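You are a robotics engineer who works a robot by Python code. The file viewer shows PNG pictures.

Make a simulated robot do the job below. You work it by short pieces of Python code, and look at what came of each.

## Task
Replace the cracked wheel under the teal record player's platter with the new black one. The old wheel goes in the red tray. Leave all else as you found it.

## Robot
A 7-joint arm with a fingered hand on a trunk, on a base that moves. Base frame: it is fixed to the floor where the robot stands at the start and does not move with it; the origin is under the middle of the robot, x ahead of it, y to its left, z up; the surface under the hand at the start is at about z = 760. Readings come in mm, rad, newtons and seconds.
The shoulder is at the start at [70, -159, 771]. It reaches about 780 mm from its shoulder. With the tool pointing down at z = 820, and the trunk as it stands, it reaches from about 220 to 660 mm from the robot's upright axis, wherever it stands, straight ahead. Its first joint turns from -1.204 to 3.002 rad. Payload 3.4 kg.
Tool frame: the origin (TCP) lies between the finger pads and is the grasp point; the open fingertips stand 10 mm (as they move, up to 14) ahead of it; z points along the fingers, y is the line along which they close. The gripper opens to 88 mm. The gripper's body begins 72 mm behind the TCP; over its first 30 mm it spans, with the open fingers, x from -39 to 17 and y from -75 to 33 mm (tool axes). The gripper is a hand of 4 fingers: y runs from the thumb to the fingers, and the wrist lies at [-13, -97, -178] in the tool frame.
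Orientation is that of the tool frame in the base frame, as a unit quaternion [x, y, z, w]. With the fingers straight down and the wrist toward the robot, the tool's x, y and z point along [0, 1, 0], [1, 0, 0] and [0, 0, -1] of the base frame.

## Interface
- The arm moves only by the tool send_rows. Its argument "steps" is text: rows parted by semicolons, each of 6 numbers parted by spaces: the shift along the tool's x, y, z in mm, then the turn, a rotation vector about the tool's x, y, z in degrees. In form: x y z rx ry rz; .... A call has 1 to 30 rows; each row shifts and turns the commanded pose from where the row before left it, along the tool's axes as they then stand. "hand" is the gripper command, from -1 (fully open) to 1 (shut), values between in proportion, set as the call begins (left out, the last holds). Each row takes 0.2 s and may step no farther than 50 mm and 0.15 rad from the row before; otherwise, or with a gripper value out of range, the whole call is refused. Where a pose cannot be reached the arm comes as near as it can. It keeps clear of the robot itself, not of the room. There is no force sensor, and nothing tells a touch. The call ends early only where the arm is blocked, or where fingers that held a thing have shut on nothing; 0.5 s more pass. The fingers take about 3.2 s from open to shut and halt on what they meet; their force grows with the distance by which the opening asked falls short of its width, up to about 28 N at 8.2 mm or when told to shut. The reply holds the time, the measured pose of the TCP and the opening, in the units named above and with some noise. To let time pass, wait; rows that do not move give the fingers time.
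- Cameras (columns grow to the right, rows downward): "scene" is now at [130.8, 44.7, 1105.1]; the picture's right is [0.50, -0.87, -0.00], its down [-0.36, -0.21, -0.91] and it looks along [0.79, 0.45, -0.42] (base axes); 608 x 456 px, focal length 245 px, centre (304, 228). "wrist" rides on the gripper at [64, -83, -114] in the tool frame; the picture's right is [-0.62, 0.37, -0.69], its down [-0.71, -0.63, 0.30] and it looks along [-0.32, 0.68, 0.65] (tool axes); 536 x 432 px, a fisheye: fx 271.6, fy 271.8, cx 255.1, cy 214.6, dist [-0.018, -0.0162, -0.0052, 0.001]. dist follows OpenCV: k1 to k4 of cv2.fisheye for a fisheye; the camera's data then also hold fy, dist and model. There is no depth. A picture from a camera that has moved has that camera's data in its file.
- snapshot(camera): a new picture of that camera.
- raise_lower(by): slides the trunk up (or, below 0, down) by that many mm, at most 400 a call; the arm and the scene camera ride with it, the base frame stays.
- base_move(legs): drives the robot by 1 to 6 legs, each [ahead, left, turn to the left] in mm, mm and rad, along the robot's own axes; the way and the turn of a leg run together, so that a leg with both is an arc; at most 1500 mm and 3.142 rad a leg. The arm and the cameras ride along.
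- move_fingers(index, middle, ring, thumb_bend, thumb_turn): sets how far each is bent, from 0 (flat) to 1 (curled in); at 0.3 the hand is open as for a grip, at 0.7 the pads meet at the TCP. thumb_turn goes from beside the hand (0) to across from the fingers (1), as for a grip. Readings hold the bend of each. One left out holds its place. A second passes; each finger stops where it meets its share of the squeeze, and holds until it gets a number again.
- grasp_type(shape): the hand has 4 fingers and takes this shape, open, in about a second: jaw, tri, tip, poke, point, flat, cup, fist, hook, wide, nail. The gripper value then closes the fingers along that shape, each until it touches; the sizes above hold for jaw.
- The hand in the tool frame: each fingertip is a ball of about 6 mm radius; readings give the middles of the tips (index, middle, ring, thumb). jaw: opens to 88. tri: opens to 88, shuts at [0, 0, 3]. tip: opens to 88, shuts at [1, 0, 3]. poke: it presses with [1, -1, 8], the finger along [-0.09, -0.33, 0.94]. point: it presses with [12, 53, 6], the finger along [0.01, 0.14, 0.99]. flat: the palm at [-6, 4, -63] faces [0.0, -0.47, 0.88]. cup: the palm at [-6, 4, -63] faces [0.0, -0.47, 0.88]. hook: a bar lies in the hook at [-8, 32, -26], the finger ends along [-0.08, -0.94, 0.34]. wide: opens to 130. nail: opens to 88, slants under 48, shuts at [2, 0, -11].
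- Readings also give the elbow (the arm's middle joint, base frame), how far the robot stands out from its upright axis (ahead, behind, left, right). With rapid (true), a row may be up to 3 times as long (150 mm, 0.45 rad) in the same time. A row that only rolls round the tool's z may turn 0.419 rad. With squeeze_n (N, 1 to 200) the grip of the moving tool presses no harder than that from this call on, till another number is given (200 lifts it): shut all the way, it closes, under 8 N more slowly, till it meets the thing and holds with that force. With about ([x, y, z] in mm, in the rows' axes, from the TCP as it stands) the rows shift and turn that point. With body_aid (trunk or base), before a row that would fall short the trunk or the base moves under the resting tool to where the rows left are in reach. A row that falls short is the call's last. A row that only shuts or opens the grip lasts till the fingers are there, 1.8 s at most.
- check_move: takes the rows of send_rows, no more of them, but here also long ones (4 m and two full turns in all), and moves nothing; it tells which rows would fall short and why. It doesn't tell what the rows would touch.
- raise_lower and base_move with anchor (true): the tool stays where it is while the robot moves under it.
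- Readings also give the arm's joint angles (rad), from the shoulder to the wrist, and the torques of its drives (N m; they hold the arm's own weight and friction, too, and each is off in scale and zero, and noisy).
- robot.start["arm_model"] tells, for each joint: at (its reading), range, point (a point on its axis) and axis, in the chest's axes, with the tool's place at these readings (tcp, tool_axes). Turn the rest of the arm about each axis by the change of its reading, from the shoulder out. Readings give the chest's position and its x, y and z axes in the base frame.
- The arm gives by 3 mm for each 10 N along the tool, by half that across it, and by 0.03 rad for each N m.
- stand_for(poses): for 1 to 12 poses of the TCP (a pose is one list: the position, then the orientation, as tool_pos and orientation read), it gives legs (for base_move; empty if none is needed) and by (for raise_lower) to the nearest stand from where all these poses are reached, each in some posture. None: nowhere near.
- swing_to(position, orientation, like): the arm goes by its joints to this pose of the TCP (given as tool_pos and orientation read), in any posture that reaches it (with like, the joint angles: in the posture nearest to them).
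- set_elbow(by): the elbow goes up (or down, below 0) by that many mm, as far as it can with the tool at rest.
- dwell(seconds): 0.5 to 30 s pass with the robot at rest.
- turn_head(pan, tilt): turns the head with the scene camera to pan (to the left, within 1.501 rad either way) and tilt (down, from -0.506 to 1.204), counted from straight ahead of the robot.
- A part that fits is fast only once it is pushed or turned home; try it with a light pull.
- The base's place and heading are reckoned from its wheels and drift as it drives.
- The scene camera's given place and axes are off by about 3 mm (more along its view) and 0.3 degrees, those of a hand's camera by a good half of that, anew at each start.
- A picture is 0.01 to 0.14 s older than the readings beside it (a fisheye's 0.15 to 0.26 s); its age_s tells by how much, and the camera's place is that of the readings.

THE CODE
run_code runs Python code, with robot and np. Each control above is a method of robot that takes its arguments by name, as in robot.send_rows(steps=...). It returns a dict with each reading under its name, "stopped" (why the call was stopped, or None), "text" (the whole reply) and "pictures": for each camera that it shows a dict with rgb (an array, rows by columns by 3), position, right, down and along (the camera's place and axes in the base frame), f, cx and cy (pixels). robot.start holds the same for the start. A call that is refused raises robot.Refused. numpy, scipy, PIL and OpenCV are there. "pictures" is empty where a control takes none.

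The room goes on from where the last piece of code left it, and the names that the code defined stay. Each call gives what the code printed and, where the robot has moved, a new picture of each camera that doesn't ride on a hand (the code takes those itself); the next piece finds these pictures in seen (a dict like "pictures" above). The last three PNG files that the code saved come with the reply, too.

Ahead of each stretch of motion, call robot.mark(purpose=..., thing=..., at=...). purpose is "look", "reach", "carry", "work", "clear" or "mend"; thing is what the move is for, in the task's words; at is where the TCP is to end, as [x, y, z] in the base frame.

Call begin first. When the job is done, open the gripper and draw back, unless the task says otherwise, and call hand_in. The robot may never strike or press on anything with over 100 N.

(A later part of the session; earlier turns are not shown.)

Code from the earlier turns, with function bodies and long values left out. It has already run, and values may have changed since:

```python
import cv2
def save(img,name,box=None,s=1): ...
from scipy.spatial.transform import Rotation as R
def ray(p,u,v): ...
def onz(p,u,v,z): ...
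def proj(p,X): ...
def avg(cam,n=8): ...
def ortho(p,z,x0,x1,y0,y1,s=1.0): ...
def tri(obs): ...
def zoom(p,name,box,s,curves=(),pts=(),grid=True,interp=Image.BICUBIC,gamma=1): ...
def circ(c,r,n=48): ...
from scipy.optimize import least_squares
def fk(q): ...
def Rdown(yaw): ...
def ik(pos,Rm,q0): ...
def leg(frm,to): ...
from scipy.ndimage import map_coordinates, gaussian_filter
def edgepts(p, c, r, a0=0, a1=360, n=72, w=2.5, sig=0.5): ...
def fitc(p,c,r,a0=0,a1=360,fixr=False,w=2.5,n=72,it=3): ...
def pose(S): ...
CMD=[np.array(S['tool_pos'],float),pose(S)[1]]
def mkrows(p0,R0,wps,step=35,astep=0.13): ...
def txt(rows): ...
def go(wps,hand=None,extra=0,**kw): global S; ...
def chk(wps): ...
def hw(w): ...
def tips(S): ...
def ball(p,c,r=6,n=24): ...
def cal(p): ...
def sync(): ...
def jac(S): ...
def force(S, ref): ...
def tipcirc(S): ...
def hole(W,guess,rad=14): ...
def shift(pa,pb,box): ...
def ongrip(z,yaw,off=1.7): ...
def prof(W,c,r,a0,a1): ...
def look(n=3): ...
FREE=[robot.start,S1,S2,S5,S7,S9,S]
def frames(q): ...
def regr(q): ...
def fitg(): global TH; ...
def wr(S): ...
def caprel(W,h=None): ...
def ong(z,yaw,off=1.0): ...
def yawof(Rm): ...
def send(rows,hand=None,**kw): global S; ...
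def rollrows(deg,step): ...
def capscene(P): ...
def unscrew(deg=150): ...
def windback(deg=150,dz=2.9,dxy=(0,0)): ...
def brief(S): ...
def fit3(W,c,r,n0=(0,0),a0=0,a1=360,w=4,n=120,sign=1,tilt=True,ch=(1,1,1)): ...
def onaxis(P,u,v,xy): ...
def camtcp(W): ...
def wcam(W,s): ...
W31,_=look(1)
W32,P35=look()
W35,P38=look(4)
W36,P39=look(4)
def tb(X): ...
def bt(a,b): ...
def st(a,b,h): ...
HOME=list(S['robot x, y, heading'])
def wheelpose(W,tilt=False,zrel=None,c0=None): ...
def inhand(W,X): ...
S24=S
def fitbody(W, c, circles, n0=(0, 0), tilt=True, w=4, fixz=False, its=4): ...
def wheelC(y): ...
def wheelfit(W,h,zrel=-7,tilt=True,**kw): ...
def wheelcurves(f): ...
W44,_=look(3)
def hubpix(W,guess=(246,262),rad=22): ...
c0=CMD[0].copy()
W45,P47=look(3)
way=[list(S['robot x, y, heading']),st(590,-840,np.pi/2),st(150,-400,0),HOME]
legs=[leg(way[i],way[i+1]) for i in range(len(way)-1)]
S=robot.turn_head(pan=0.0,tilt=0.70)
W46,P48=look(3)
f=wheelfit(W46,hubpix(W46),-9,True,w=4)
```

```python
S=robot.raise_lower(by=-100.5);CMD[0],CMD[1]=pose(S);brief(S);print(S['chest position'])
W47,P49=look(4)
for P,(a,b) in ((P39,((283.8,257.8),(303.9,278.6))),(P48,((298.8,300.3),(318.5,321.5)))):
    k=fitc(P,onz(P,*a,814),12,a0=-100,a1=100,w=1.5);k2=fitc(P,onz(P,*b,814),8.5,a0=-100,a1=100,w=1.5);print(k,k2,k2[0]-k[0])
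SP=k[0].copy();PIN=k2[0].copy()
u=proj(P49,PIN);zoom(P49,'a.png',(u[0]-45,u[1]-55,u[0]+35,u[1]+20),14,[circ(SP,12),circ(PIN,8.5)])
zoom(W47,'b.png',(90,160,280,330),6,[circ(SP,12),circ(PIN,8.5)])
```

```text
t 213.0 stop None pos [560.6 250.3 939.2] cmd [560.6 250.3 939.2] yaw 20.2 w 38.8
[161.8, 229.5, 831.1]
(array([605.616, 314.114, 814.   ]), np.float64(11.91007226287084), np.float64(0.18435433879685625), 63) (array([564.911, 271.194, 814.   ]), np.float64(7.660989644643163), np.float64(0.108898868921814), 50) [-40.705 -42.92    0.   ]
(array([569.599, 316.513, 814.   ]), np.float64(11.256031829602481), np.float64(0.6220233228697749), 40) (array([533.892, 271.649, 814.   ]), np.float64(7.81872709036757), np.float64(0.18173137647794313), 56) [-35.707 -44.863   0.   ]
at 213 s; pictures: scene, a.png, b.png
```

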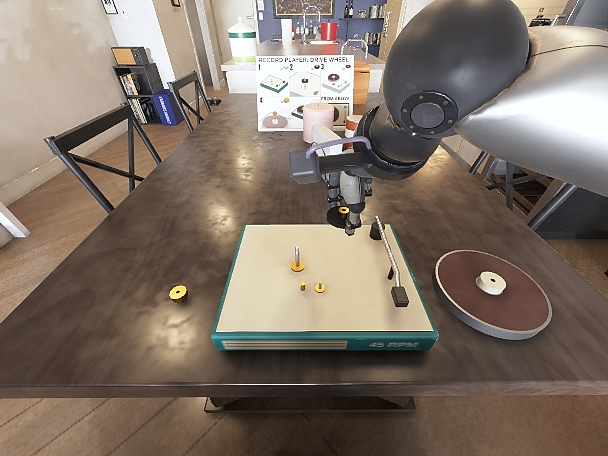

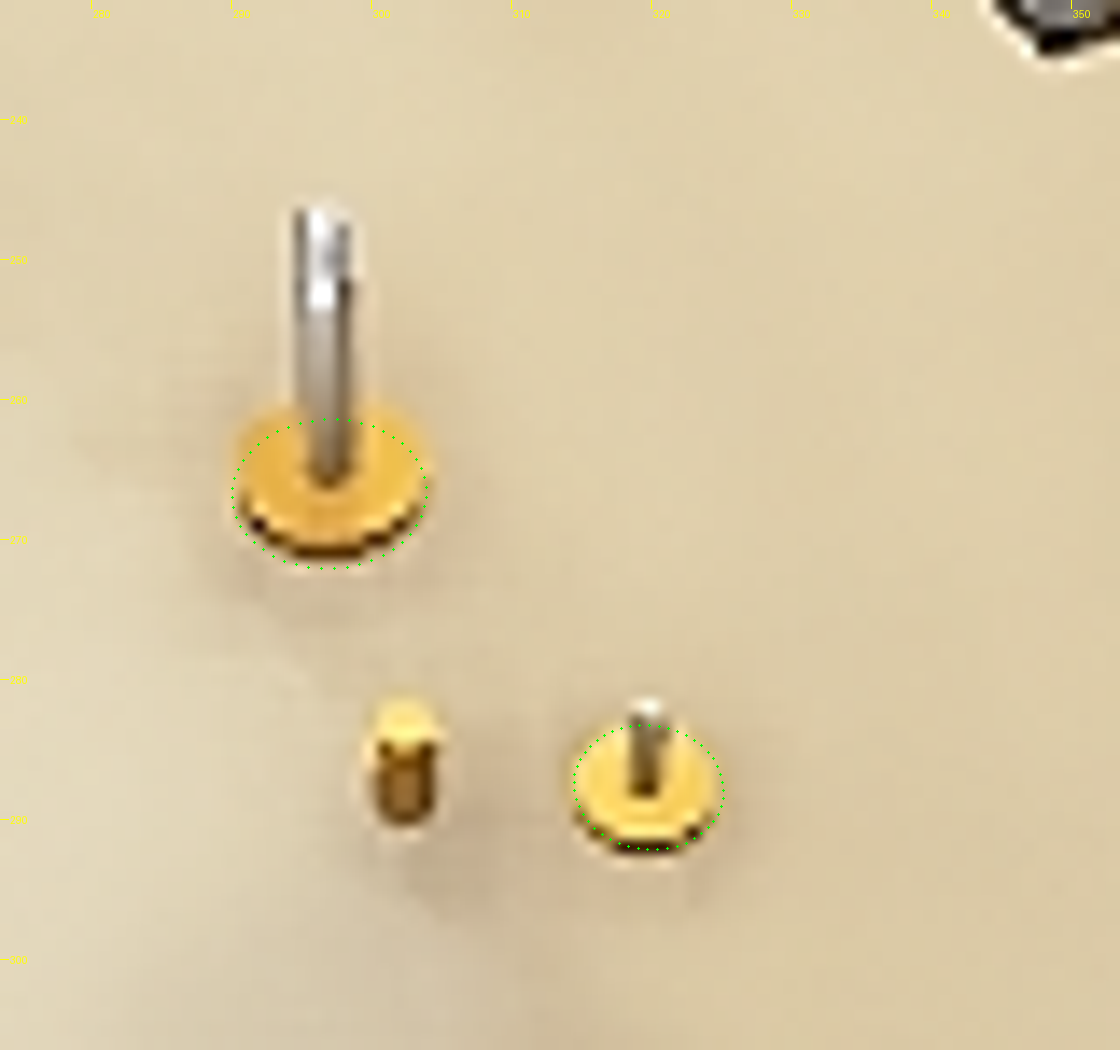

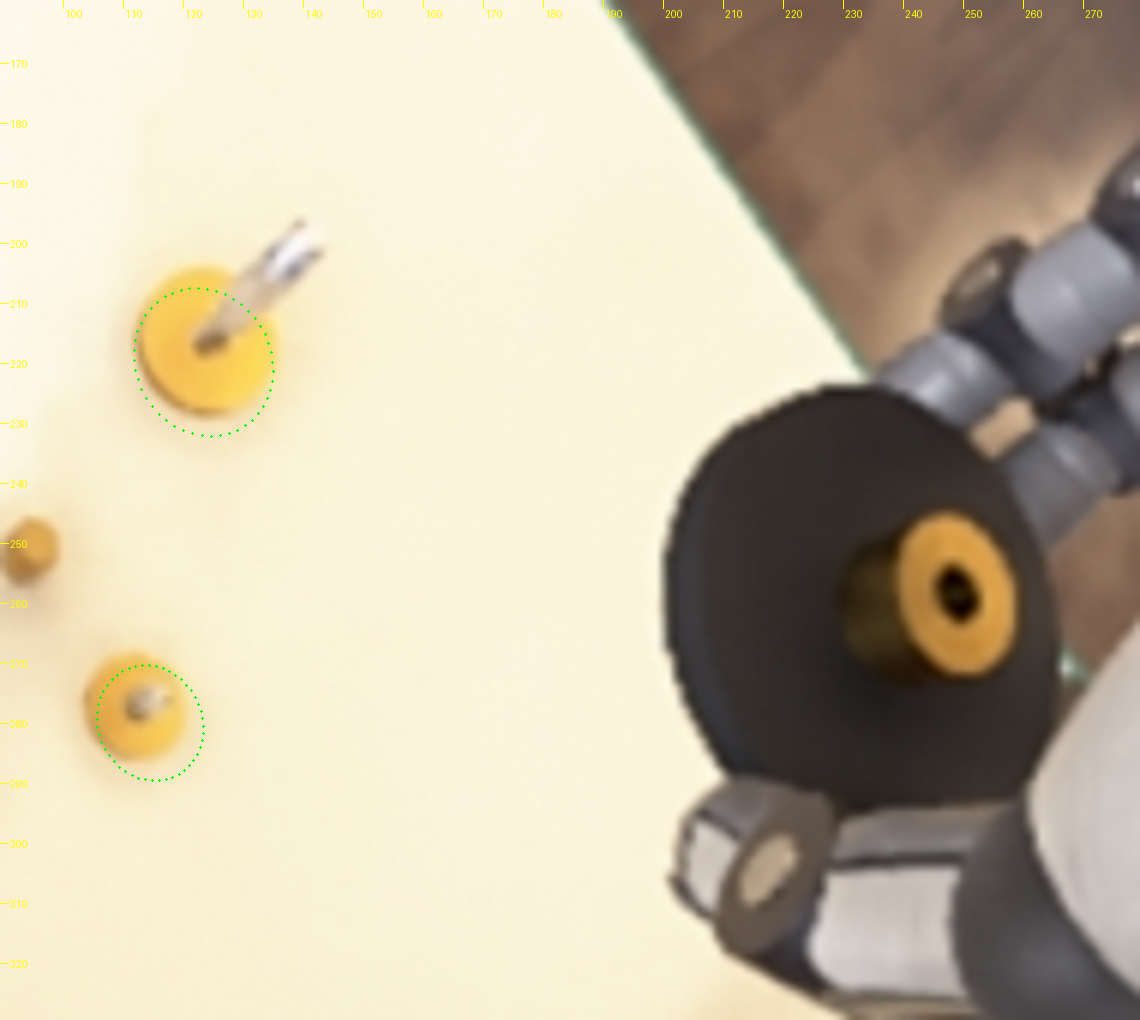

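```python
RI=Rdown(4)
PIN=np.array([534,273.,814]);SP=np.array([572,317.5,814])
robot.mark(purpose='carry',thing='new black wheel, onto its pin',at=[531,273,822])
t=PIN-2.8*RI[:,1]
go([((540,265,900),Rdown(8),25),((t[0],t[1],872),RI,15)]);FREE.append(S);fitg()
W48,P50=look(6);f=wheelfit(W48,hubpix(W48),-9,True,w=4)
print(fitc(W48,SP,12,a0=-130,a1=60,w=3),fitc(W48,PIN,8,a0=40,a1=260,w=3))
zoom(W48,'a.png',(130,150,280,320),7,[circ(SP,12),circ(PIN,8)])
zoom(W48,'b.png',(0,0,536,432),2)
u=proj(P50,PIN);zoom(P50,'c.png',(u[0]-45,u[1]-55,u[0]+35,u[1]+20),14)
```

```text
t 215.2 stop None pos [530.6 272.6 871.8] cmd [531.2 272.8 872. ] yaw 4.2 w 38.5
wheel (array([533.74, 272.62, 880.73]), array([-1.5 ,  0.41]), 0.1, 127) in hand [-0.186  3.159 -8.921] tilt [ 0.519 -1.466]
(array([572.382, 319.88 , 814.   ]), np.float64(11.81611245024818), np.float64(0.023499955688562224), 65) (array([533.236, 275.103, 814.   ]), np.float64(7.897319417755469), np.float64(0.12496384781042646), 72)
at 215 s; pictures: scene, a.png, b.png, c.png
```

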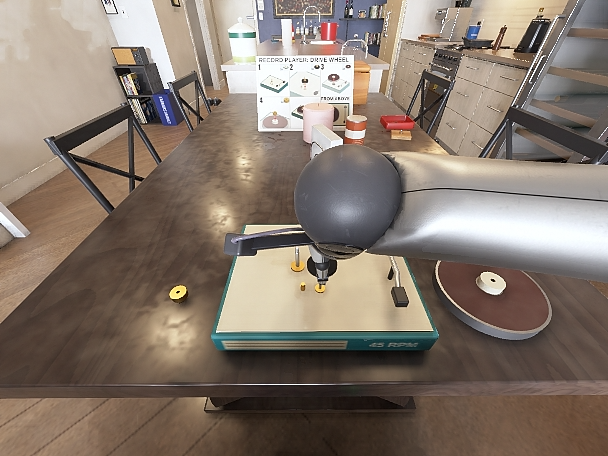

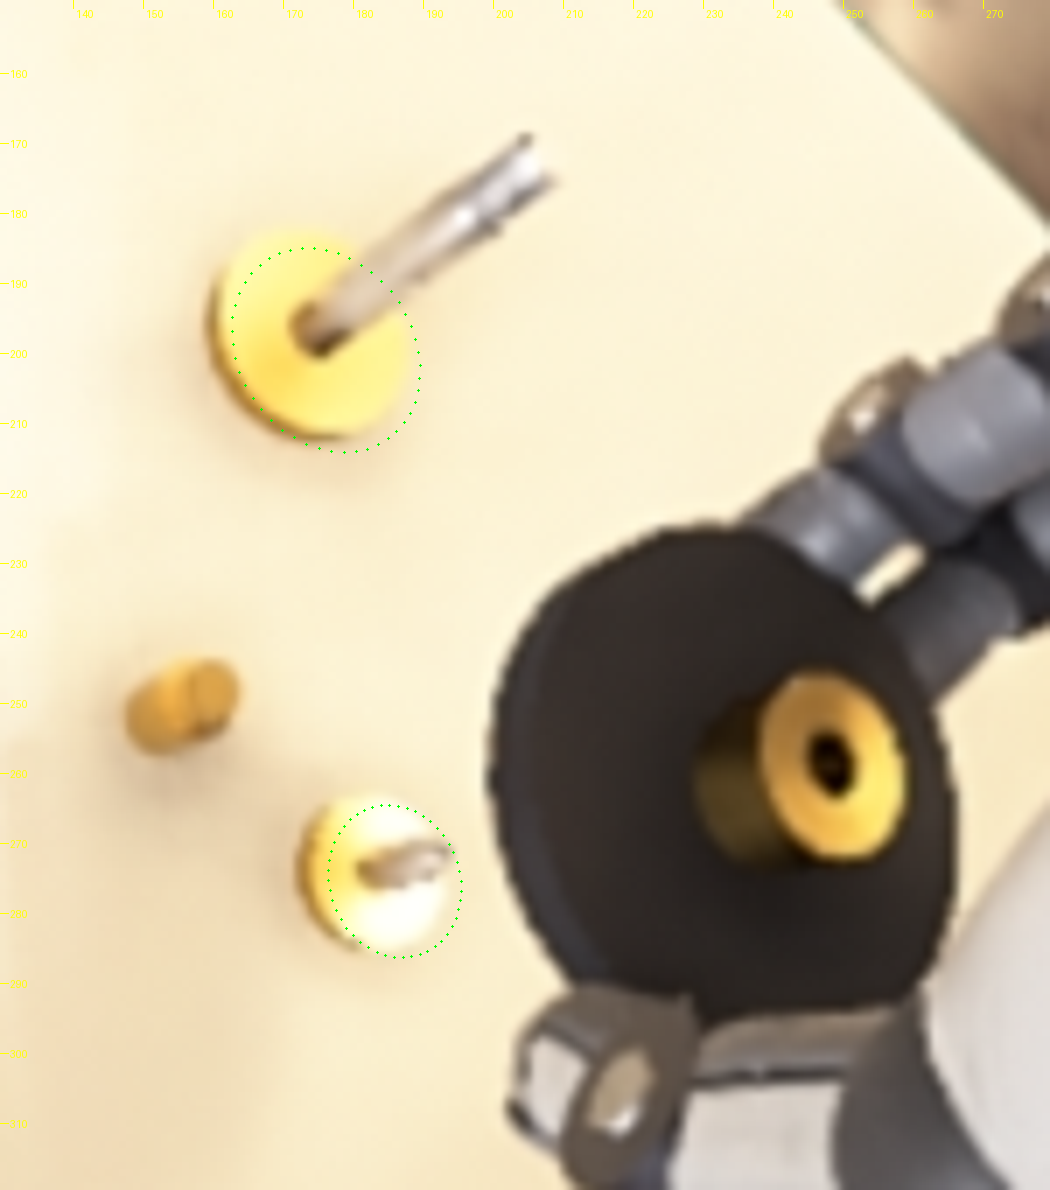

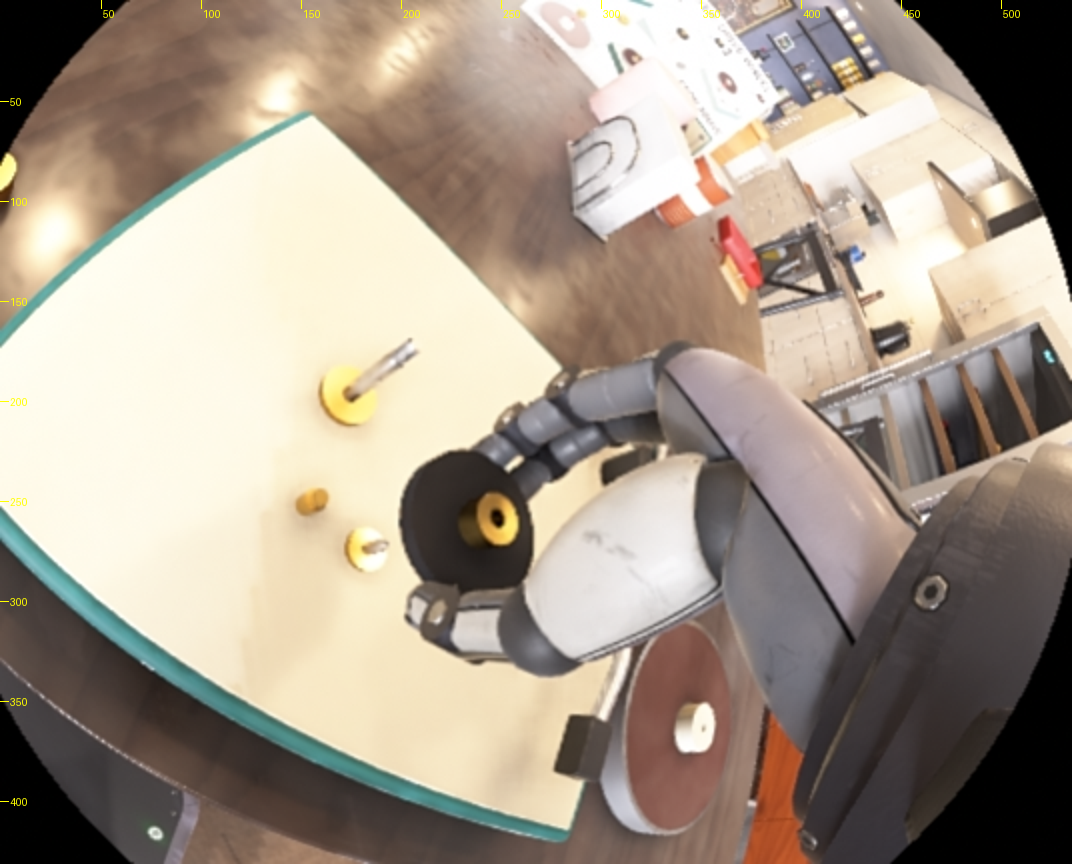

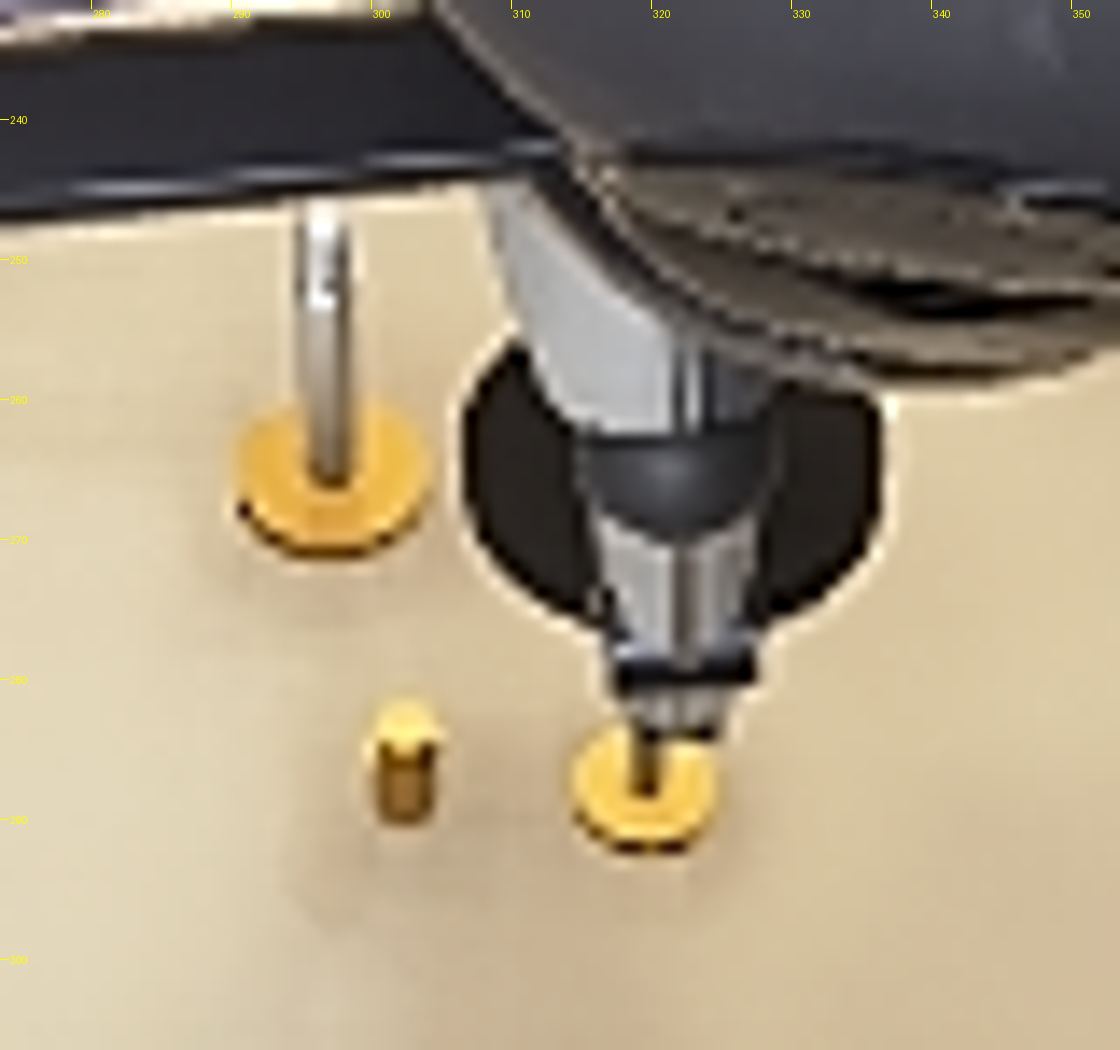

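```python
# deck frame: origin on the spindle axis at the deck's surface, x to the back, y to the left
def todeck(W,o,yaw):
    Rz=R.from_euler('z',-yaw,degrees=True).as_matrix();q=dict(W);q['position']=Rz@(W['position']-np.array(o))
    for k in ('right','down','along'): q[k]=Rz@W[k]
    q['Rz']=Rz;return q
def perturb(C,d):
    Rm=R.from_rotvec(d[3:]).as_matrix();q=dict(C);q['position']=C['position']+d[:3]
    for k in ('right','down','along'): q[k]=Rm@C[k]
    q['Rz']=Rm@C['Rz'];return q
C=todeck(W48,(572.4,319.9,811),11.6)
for uv in ((154,58),(284,414),(0,172),(0,254),(150,252),(183.5,274)): print(onz(C,*uv,0))
C=todeck(P49,(572.4,318,811),11.6)
for uv in ((245.5,224.5),(390,224.5),(434,331),(215.5,331.5)): print(onz(C,*uv,0))
```

```text
[112.766 109.422   0.   ]
[-119.232 -188.544    0.   ]
[-79.123 113.015   0.   ]
[-116.527   76.377    0.   ]
[-47.891  -7.107   0.   ]
[-46.056 -37.128  -0.   ]
[116.59  108.892   0.   ]
[ 113.056 -195.381    0.   ]
[-118.516 -191.469   -0.   ]
[-115.955  110.757    0.   ]
at 215 s; pictures: none, as the robot has not moved
```

```python
HM=np.zeros((432,536),np.uint8)
cv2.fillPoly(HM,[np.array([(228,212),(278,175),(340,165),(536,200),(536,432),(340,432),(330,345),(185,345),(185,295),(192,245),(205,225)])],1)
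yy,xx=np.mgrid[:432,:536];HM[np.hypot(xx-255,yy-215)>268]=1;HM[:3]=1;HM[-3:]=1;HM[:,:3]=1
G=np.array([-117,114.5,110.5,-192,12,3,-46,-37,8,3,-47.5,-7.5,4.])
def decksamples(g,C):
    xf,xb,yl,yr,rS,hS,px,py,rP,hP,mx,my,rM=g;X=[];N=[];K=[]
    for t in np.linspace(.03,.97,45):
        X+=[(xf,yr+t*(yl-yr),0),(xb,yr+t*(yl-yr),0),(xf+t*(xb-xf),yl,0),(xf+t*(xb-xf),yr,0)];N+=[(1,0,0),(-1,0,0),(0,-1,0),(0,1,0)];K+=[0,1,2,3]
    for k,(cx,cy,r_,h,n) in enumerate(((0,0,rS,hS,44),(px,py,rP,hP,32),(mx,my,rM,None,20))):
        for a in np.linspace(0,2*np.pi,n,endpoint=False):
            nn=np.array([np.cos(a),np.sin(a),0]);v=C['ref'][:2]-[cx,cy] if False else C['ref'][:2]-np.array([(0,0),(-46,-37),(-47.5,-7.5)][k]);c=nn[:2]@v/np.linalg.norm(v)
            if c>0.15: X.append((cx+r_*nn[0],cy+r_*nn[1],0));N.append(nn);K.append(4+k)
            elif -0.85<c<-0.05 and h is not None: X.append((cx+r_*nn[0],cy+r_*nn[1],h));N.append(nn);K.append(4+k)
    return np.array(X,float),np.array(N,float),np.array(K)
def deckobs(g,C,w):
    X,N,K=decksamples(g,C);Tt=np.cross([0,0,1.],N);u=proj(C,X);t=proj(C,X+.2*Tt)-u;t/=np.linalg.norm(t,axis=1)[:,None];nn=np.c_[t[:,1],-t[:,0]]
    nn*=np.sign(((proj(C,X+.2*N)-u)*nn).sum(1))[:,None]
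    im=C['rgb'].astype(float);H,Wd=im.shape[:2];O=[];s=np.linspace(-w,w,61)
    fish=C.get('model')=='fisheye'
    for i in range(len(X)):
        if K[i] in C.get('skip',()) or not(4<u[i,0]<Wd-5 and 4<u[i,1]<H-5) or (fish and C.get('mask',HM)[int(u[i,1]),int(u[i,0])]): continue
        if 'occ' in C and C['occ'](X[i],u[i]): continue
        pp=u[i]+s[:,None]*nn[i];v=map_coordinates(im[...,0 if K[i]<4 else 2],[pp[:,1],pp[:,0]],order=3,prefilter=False);gd=np.gradient(v,s);j=gd.argmax()
        if not 2<j<58 or gd[j]<(20 if K[i]<4 else 10): continue
        b=np.clip((pp[j]+2.5*nn[i]).round().astype(int),0,[Wd-1,H-1]);col=im[b[1],b[0]]
        if col[0]<140 or col[0]-col[2]<12: continue
        wt=np.clip(gd-0.7*gd[j],0,None)*(abs(s-s[j])<1.5);O.append(np.r_[i,u[i]+nn[i]*(wt@s)/wt.sum(),nn[i],K[i]])
    return np.array(O)
def deckres(g,C,O): 
    X=decksamples(g,C)[0][O[:,0].astype(int)];return ((proj(C,X)-O[:,1:3])*O[:,3:5]).sum(1)
DO=np.array([572.4,319.3,811]);DY=10.9
cams=[todeck(W,DO,DY) for W in (W46,W47,W48)]+[todeck(W,(604.5,315.3,811),9.0) for W in (W31,W32,W35)]
for C in cams: C['ref']=C['position'].copy()
for C in cams[3:]: C['skip']=(5,)
D=np.zeros((len(cams),6))
for w in (6,4,2.5,2):
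    OBS=[deckobs(G,perturb(C,d),w) for C,d in zip(cams,D)]
    def f(x):
        g=x[:13];Dd=x[13:].reshape(-1,6)
        return np.concatenate([deckres(g,perturb(C,d),O)/0.25 for C,d,O in zip(cams,Dd,OBS)]+[(Dd/[2,2,1.2,.006,.006,.01]).ravel()])
    s=least_squares(f,np.r_[G,D.ravel()],loss='soft_l1',x_scale=np.r_[np.ones(13),np.tile([1,1,1,.004,.004,.004],len(cams))]);G=s.x[:13];D=s.x[13:].reshape(-1,6)
print(G)
for C,d,O in zip(cams,D,OBS): print(d[:3],np.degrees(d[3:]),np.bincount(O[:,5].astype(int),minlength=7),np.median(abs(deckres(G,perturb(C,d),O))))
C=perturb(cams[2],D[2]);zoom(C,'a.png',(130,150,280,320),7,[decksamples(G,C)[0]])
zoom(C,'b.png',(0,0,536,432),2,[decksamples(G,C)[0][OBS[2][:,0].astype(int)]])
```

```text
[-116.687  115.623  111.196 -191.024   11.876    3.495  -46.539  -36.784
    7.769    3.386  -46.51    -9.477    3.675]
[ 1.042  1.649 -0.776] [-0.067 -0.044  0.33 ] [40 29 41 24 33 23  9] 0.07306210624991027
[-0.147 -0.678  0.322] [-0.013 -0.095  0.295] [34 27 39 24 34 24 10] 0.07438992971904895
[ 0.172 -1.081  0.181] [-0.017 -0.028  0.164] [40 29 38  5 31 13  9] 0.07671325087123612
[-1.393 -4.301  3.03 ] [ 0.187 -0.116  1.274] [34 21 45  0 34  0  8] 0.08812771858740151
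[-0.788 -2.45   0.577] [-0.06  -0.056  1.301] [19 20 13  5 33  0  8] 0.09960071938336792
[-0.557 -3.71  -2.14 ] [ 0.275 -0.146  1.239] [33 21 40  3 33  0  9] 0.09734355355585161
at 215 s; pictures: a.png, b.png
```

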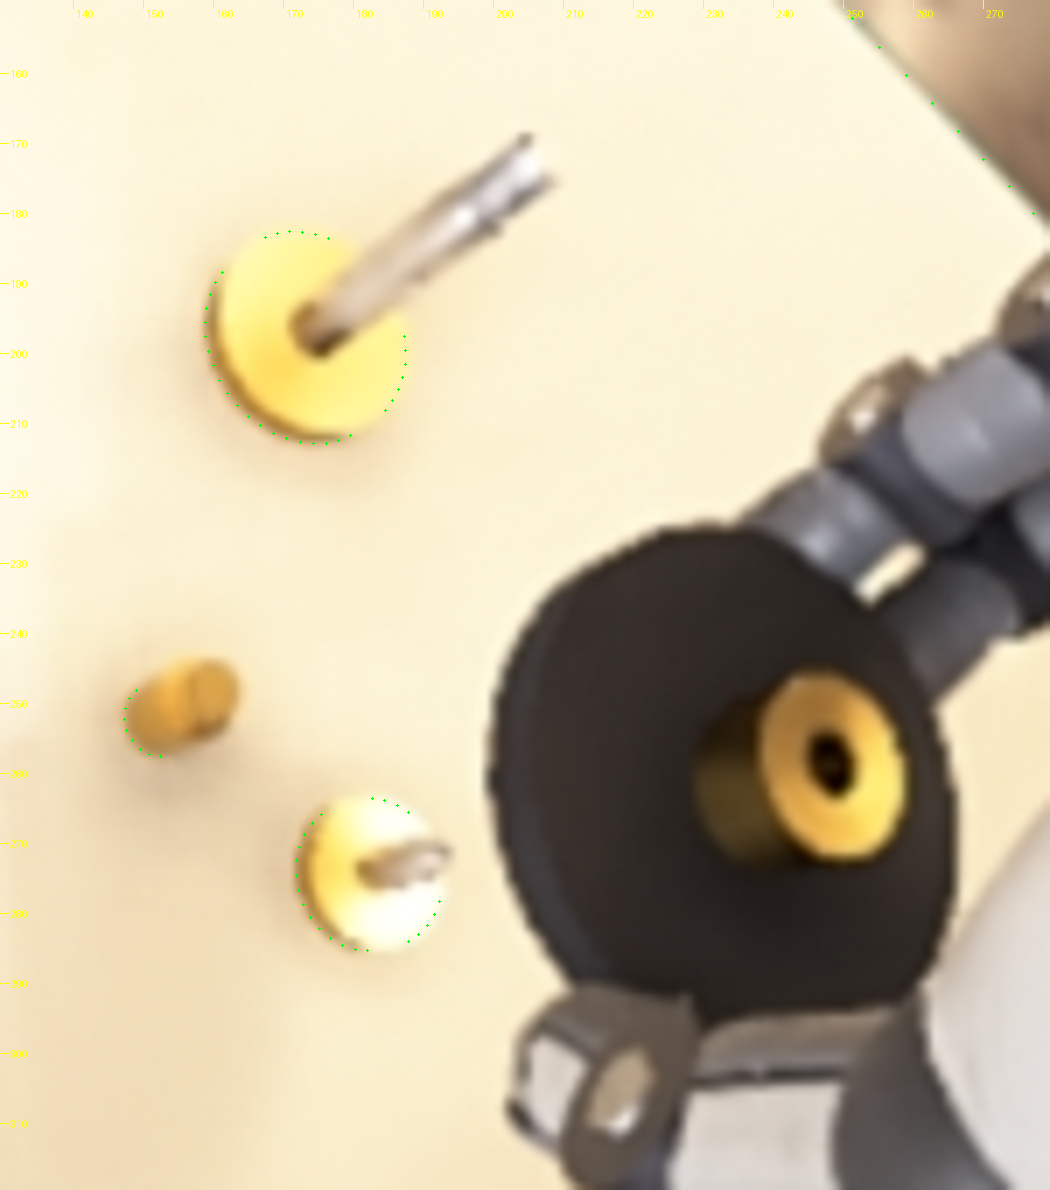

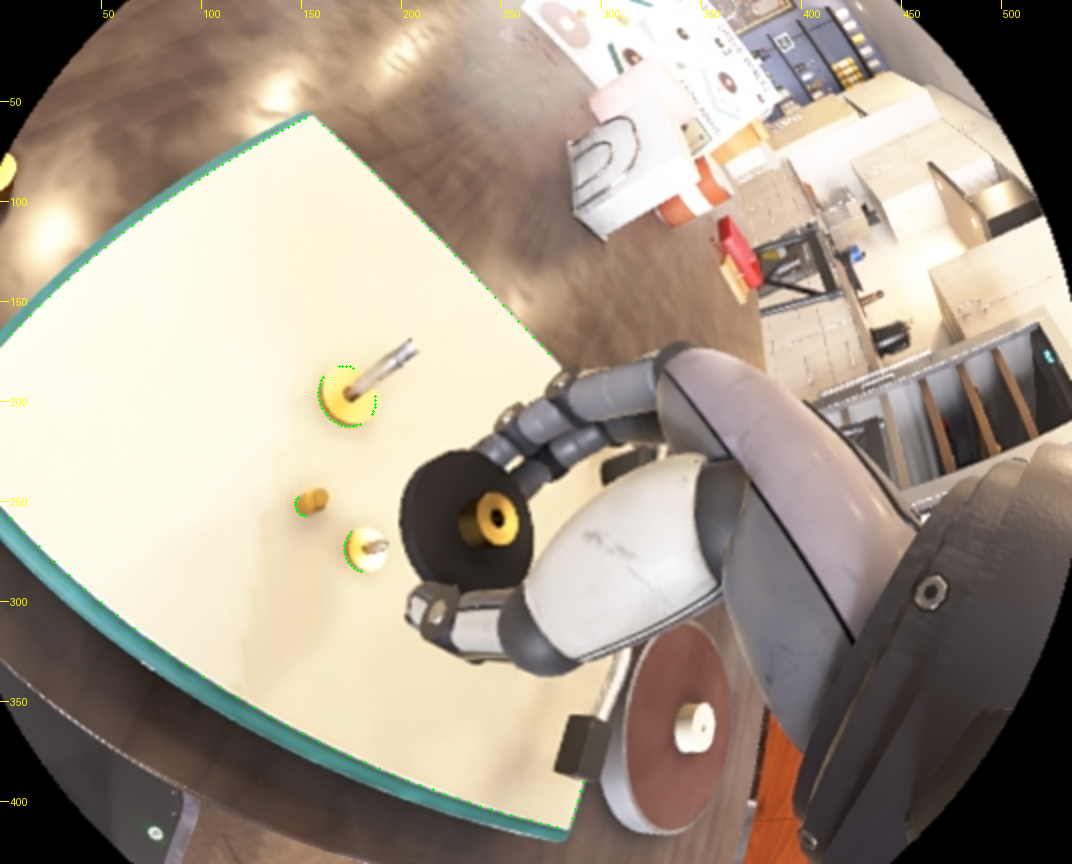

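```python
def locate(W,skip=(),mask=None,occ=None,o=None,y=None,verbose=True):
    C=todeck(W,DO if o is None else o,DY if y is None else y);C['ref']=C['position'].copy();C['skip']=skip;d=np.zeros(6)
    if mask is not None: C['mask']=mask
    if occ: C['occ']=occ
    for w in (7,4,2.5,2) if W.get('model')=='fisheye' else (3,2,1.5):
        O=deckobs(G,perturb(C,d),w)
        s=least_squares(lambda d:np.r_[deckres(G,perturb(C,d),O)/0.25,d/[3,3,2.5,.004,.004,.008]],d,loss='soft_l1',x_scale=[1,1,1,.004,.004,.004]);d=s.x
    if verbose: print('loc',d[:3],np.degrees(d[3:]),np.bincount(O[:,5].astype(int),minlength=7),round(float(np.median(abs(s.fun[:-6]))*.25),2))
    C=perturb(C,d);C['O']=O;return C
DY=10.65;DO=np.array([572.2,319.7,811])
C31=perturb(cams[3],D[3]);PXY=G[6:8]
print('hub top',onaxis(C31,207.6,269.4,PXY))
y=9;Gc=(1,1,1)
old=lambda k:[(0,2.35*k,0,340,1,Gc),(-8.55*k,22.25*k,y-85,y+50,1,Gc),(-14.05*k,22.25*k,y+105,y+200,1,Gc)]
for k in (1,0.985): print(k,fitbody(C31,(*PXY,17),old(k),tilt=False,w=3),fitbody(C31,(*PXY,17),old(k),tilt=True,w=3))
C48=locate(W48);print('pin tip',onaxis(C48,191.5,272.2,PXY),'spindle tip',onaxis(C48,206.3,171.7,(0,0)))
def wheeldeck(C,k=1.0):
    y=yawof(pose(C['S'])[1])-DY
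    cs=[(0,7.27*k,0,355,-1,(1,1,0)),(0,2.35*k,0,340,1,(1,1,0)),(-8.55*k,22.25*k,y+27,y+50,1,Gc),(-8.55*k,22.25*k,y-80,y-35,1,Gc),(-14.05*k,22.25*k,y+65,y+145,1,Gc)]
    return fitbody(C,onz(C,*hubpix(C),C['position'][2]-104),cs,w=4)
for k in (1,0.985): print(k,wheeldeck(C48,k))
Q50=locate(P50);fw=wheeldeck(C48)
def wheelscene(Q,fw,k=1): return fitbody(Q,fw[0],[(-8.55,22.25*k,55,88,1,Gc),(-8.55,22.25*k,-92,-70,1,Gc),(-14.05,22.25*k,92,150,1,Gc),(-14.05,22.25*k,205,262,1,Gc)],np.radians(fw[1]),tilt=False,fixz=True,w=2.5)
print('scene',wheelscene(Q50,fw),'pin',PXY,'pin in scene',onz(Q50,319.5,287.2,3.4))
```

```text
hub top [-46.461 -36.624  16.848]
1 (array([-45.86, -37.23,  15.76]), array([0., 0.]), 0.25, 90) (array([-46.11, -37.39,  16.23]), array([1.09, 0.18]), 0.19, 89)
0.985 (array([-47.24, -36.55,  17.89]), array([0., 0.]), 0.25, 89) (array([-47.46, -36.71,  18.31]), array([1.07, 0.17]), 0.18, 87)
loc [ 0.191 -0.132  0.186] [-0.014 -0.027 -0.085] [40 29 38  5 31 13  9] 0.08
pin tip [-46.672 -36.93   14.681] spindle tip [ 0.149  0.6   47.76 ]
1 (array([-46.37, -39.43,  69.97]), array([-1.37,  0.67]), 0.1, 127)
0.985 (array([-47.5 , -38.37,  71.53]), array([-1.37,  0.68]), 0.11, 126)
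loc [0.37  2.454 1.197] [ 0.368  0.167 -0.46 ] [45 17 33 28 31 22  9] 0.11
scene (array([-45.53, -37.74,  69.97]), array([-1.37,  0.67]), 0.15, 71) pin [-46.539 -36.784] pin in scene [-46.303 -36.88    3.4  ]
at 215 s; pictures: none, as the robot has not moved
```

```python
RD=R.from_euler('z',DY,degrees=True).as_matrix()
KW=0.989
def wheelstate(n=4):
    W,P=look(n);C=locate(W,skip=(5,));fw=wheeldeck(C,KW);b=fw[0]+R.from_rotvec(np.radians(np.r_[fw[1],0])).apply([0,0,-13.9])
    Q=dict(Q50,rgb=P['rgb']);sh=shift(P50,P,(205,270,290,355))
    fs=wheelscene(Q,fw,KW)
    print('wheel',fw,'bottom-pin',b[:2]-PXY,'z',round(b[2],1),'| scene dy',round(fs[0][1]-fw[0][1]+b[1]+36.88,2),'shift',sh,'F',wr(S)[:3])
    zoom(C,'a.png',(160,170,300,320),7,wheelcurves(fw),[(*PXY,16.5)])
    zoom(Q,'b.png',(280,240,350,310),12,[],[(*PXY,16.5)])
    return b,C,Q
go([(CMD[0]+RD@[0.6,1.9,-22],None,12),(CMD[0]+RD@[0.6,1.9,-36.5],None,7.5)]);S25=S
b,C49,Q51=wheelstate()
```

```text
t 216.6 stop None pos [532.  275.7 833.4] cmd [531.4 274.8 835.5] yaw 4.2 w 38.3
loc [-0.803  1.402  1.747] [-0.01  -0.047 -0.082] [36 30 24  5 34  0  9] 0.08
wheel (array([-46.5 , -34.  ,  34.73]), array([-1.33,  0.93]), 0.14, 125) bottom-pin [-0.187  2.461] z 20.8 | scene dy 2.92 shift [-0.39   1.406] F [-0.956 -0.681  0.635]
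at 217 s; pictures: scene, a.png, b.png
```

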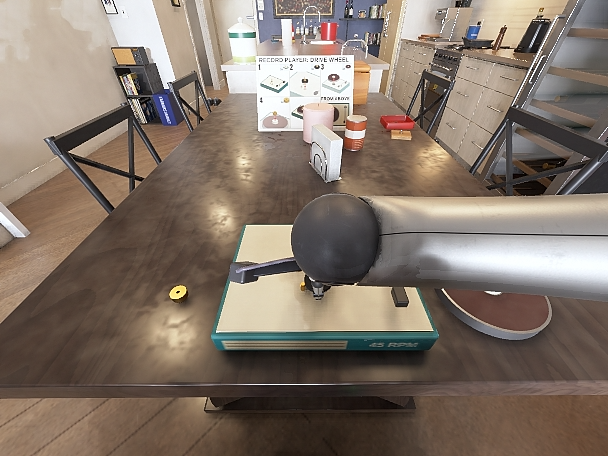

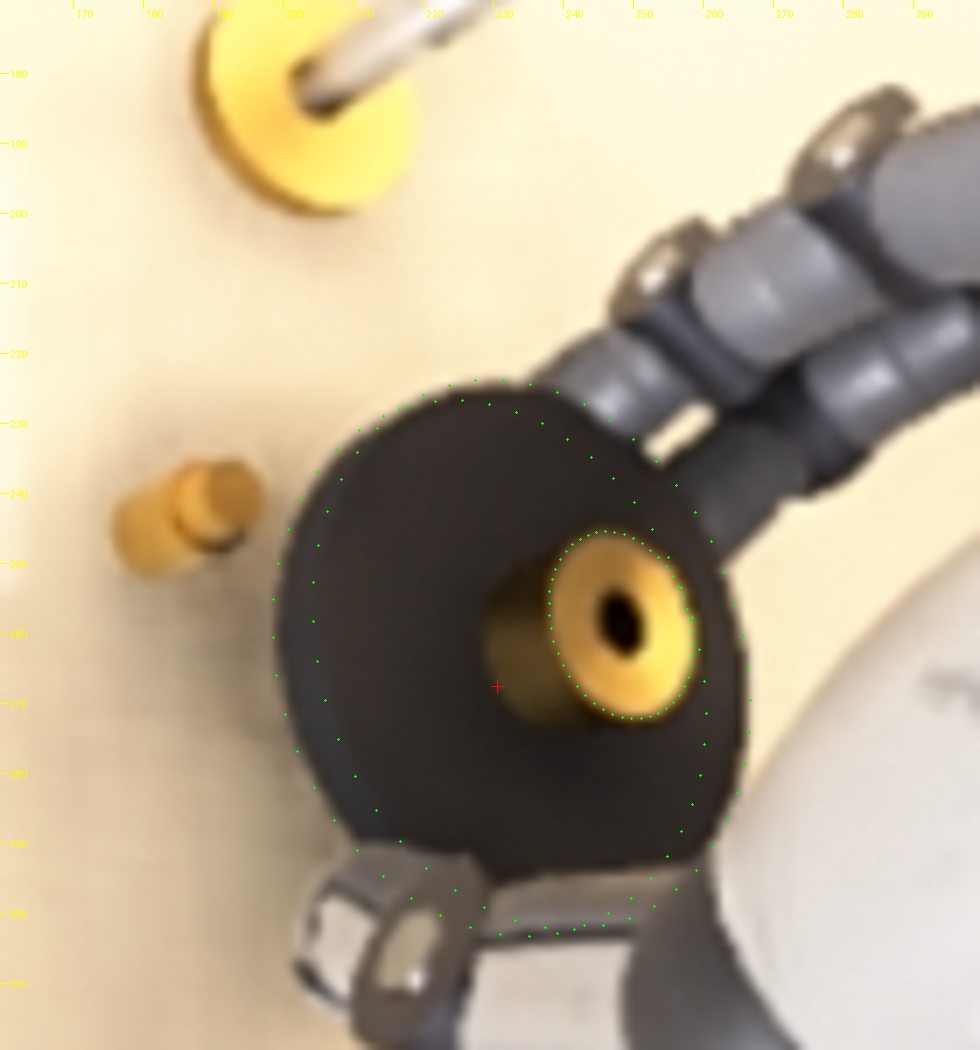

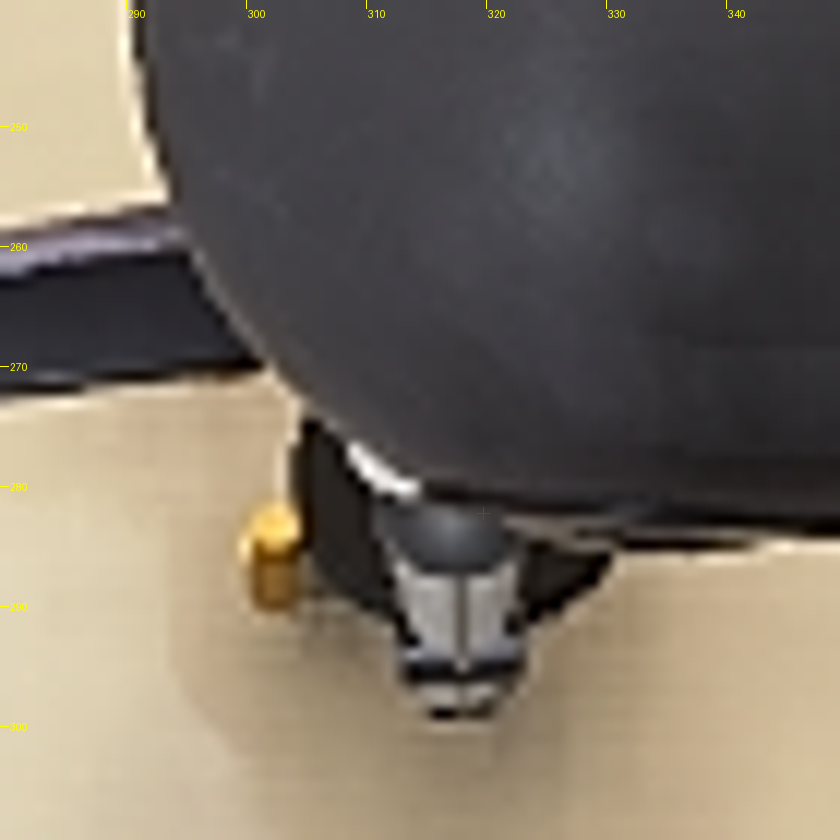

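```python
go([(CMD[0]+RD@[0.15,-2.0,-2.5],None,2)])
b,C49,Q51=wheelstate()
```

```text
t 217.4 stop None pos [532.6 273.6 831.9] cmd [532.  272.8 833. ] yaw 4.2 w 38.3
loc [-0.756  1.202  0.975] [ 0.099  0.002 -0.058] [39 30 37  5 32  0  9] 0.08
wheel (array([-45.89, -35.66,  31.9 ]), array([-1.55,  0.9 ]), 0.15, 126) bottom-pin [0.431 0.748] z 18.0 | scene dy 0.88 shift [-0.517  1.03 ] F [ 1.022  0.716 -1.907]
at 217 s; pictures: scene, a.png, b.png
```

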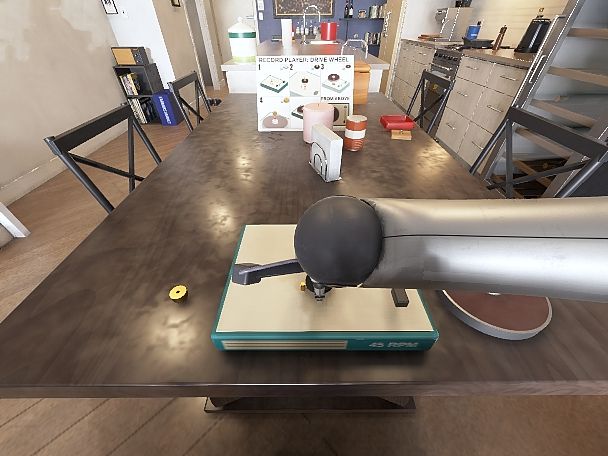

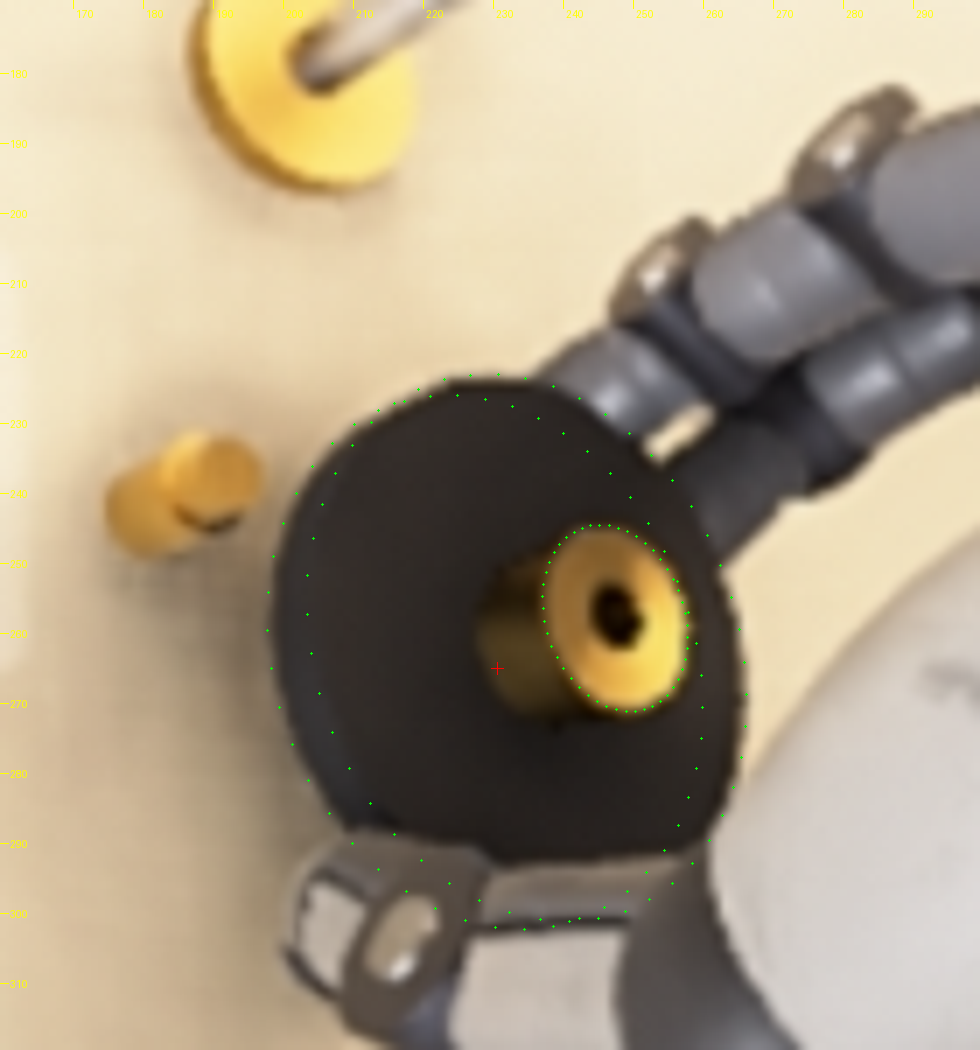

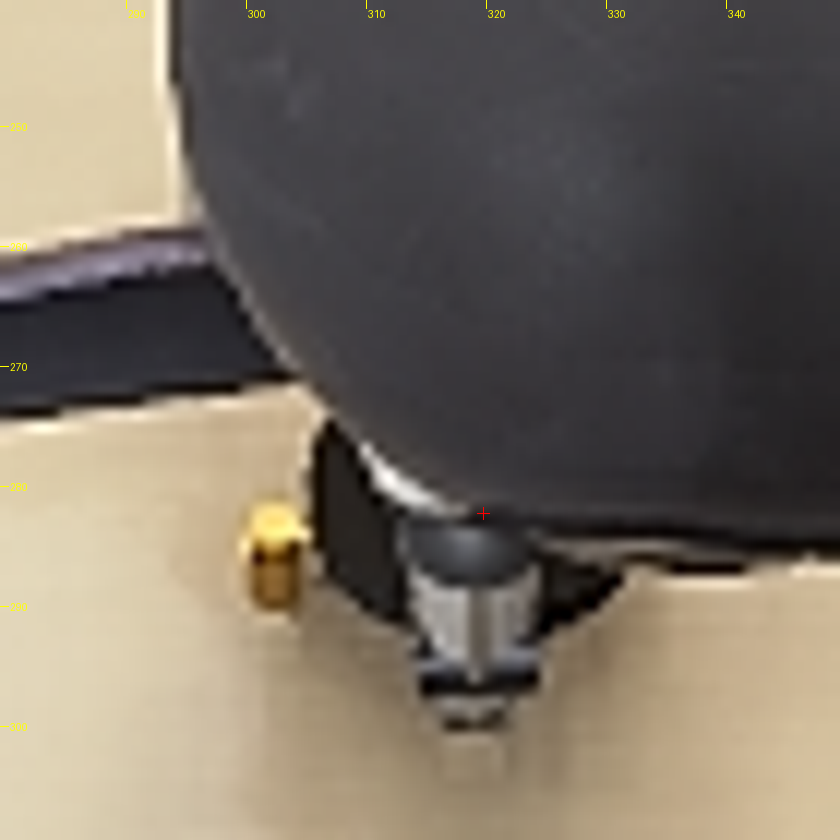

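```python
go([(CMD[0]+RD@[-0.4,-0.7,-1],None,2),(CMD[0]+RD@[-0.4,-0.7,-5.5],None,1.5)])
b,C49,Q51=wheelstate()
```

```text
t 218.8 stop None pos [531.8 271.1 828.3] cmd [531.7 272.1 827.5] yaw 4.2 w 38.0
loc [-0.235  1.682 -0.526] [-0.019 -0.173 -0.089] [38 31 36  5 31  0  8] 0.1
wheel (array([-46.52, -38.75,  27.72]), array([1.75, 0.08]), 0.14, 126) bottom-pin [-0.001 -1.542] z 13.8 | scene dy -1.38 shift [-0.745  0.945] F [0.251 0.959 2.188]
at 219 s; pictures: scene, a.png, b.png
```

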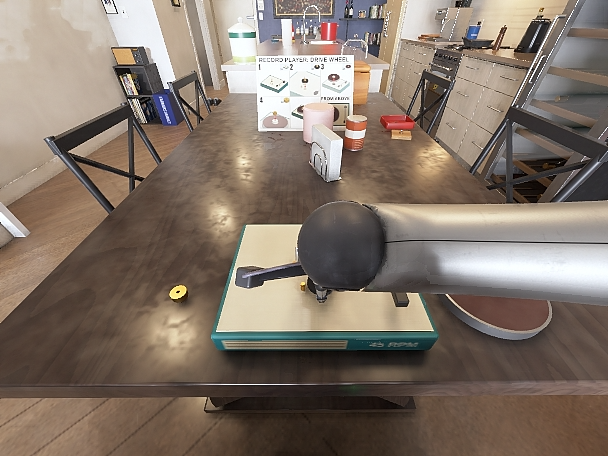

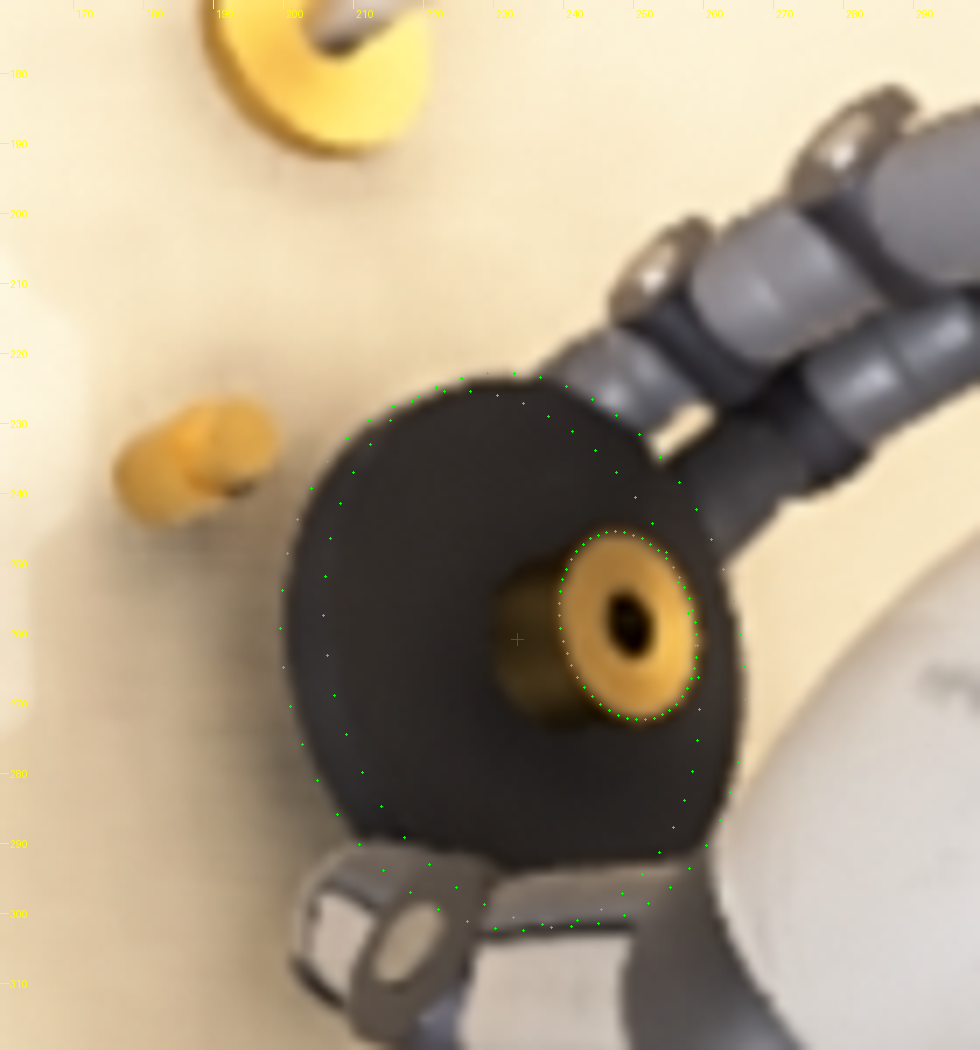

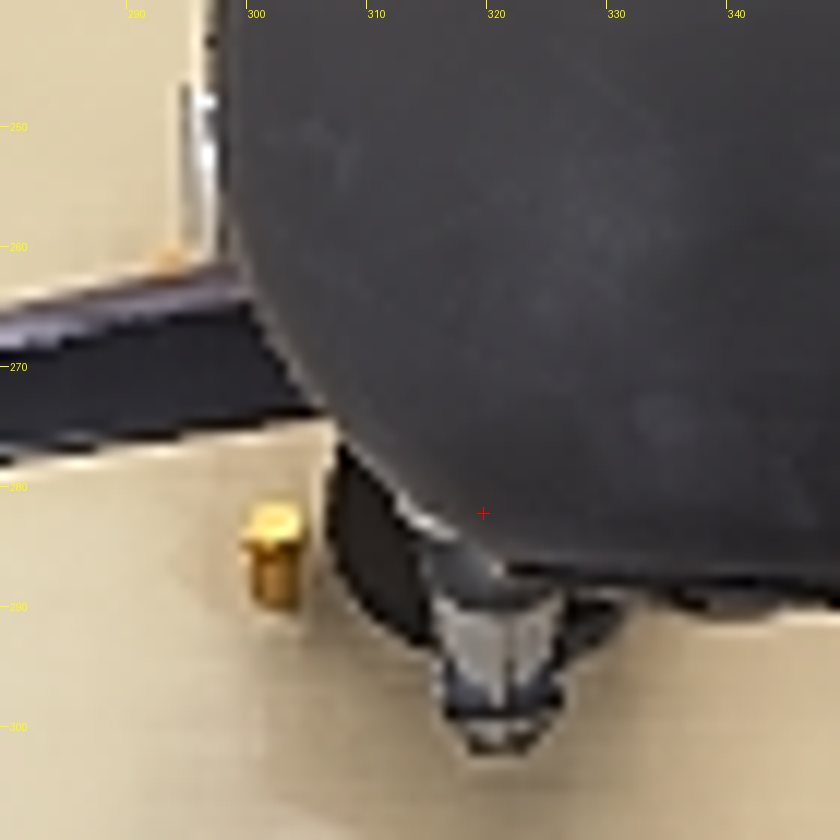

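```python
go([(CMD[0]+RD@[0,1.3,-0.3],None,0.7)])
b,C49,Q51=wheelstate()
```

```text
t 219.5 stop None pos [532.1 272.4 827.2] cmd [531.5 273.4 827.2] yaw 4.1 w 37.4
loc [-0.561  0.434  0.308] [ 0.045 -0.046 -0.016] [38 31 37  4 30  0  9] 0.08
wheel (array([-46.45, -38.04,  27.01]), array([ 1.28, -0.16]), 0.12, 125) bottom-pin [ 0.128 -0.946] z 13.1 | scene dy -0.25 shift [-0.833  0.984] F [-0.074 -0.716  0.638]
at 220 s; pictures: scene, a.png, b.png
```

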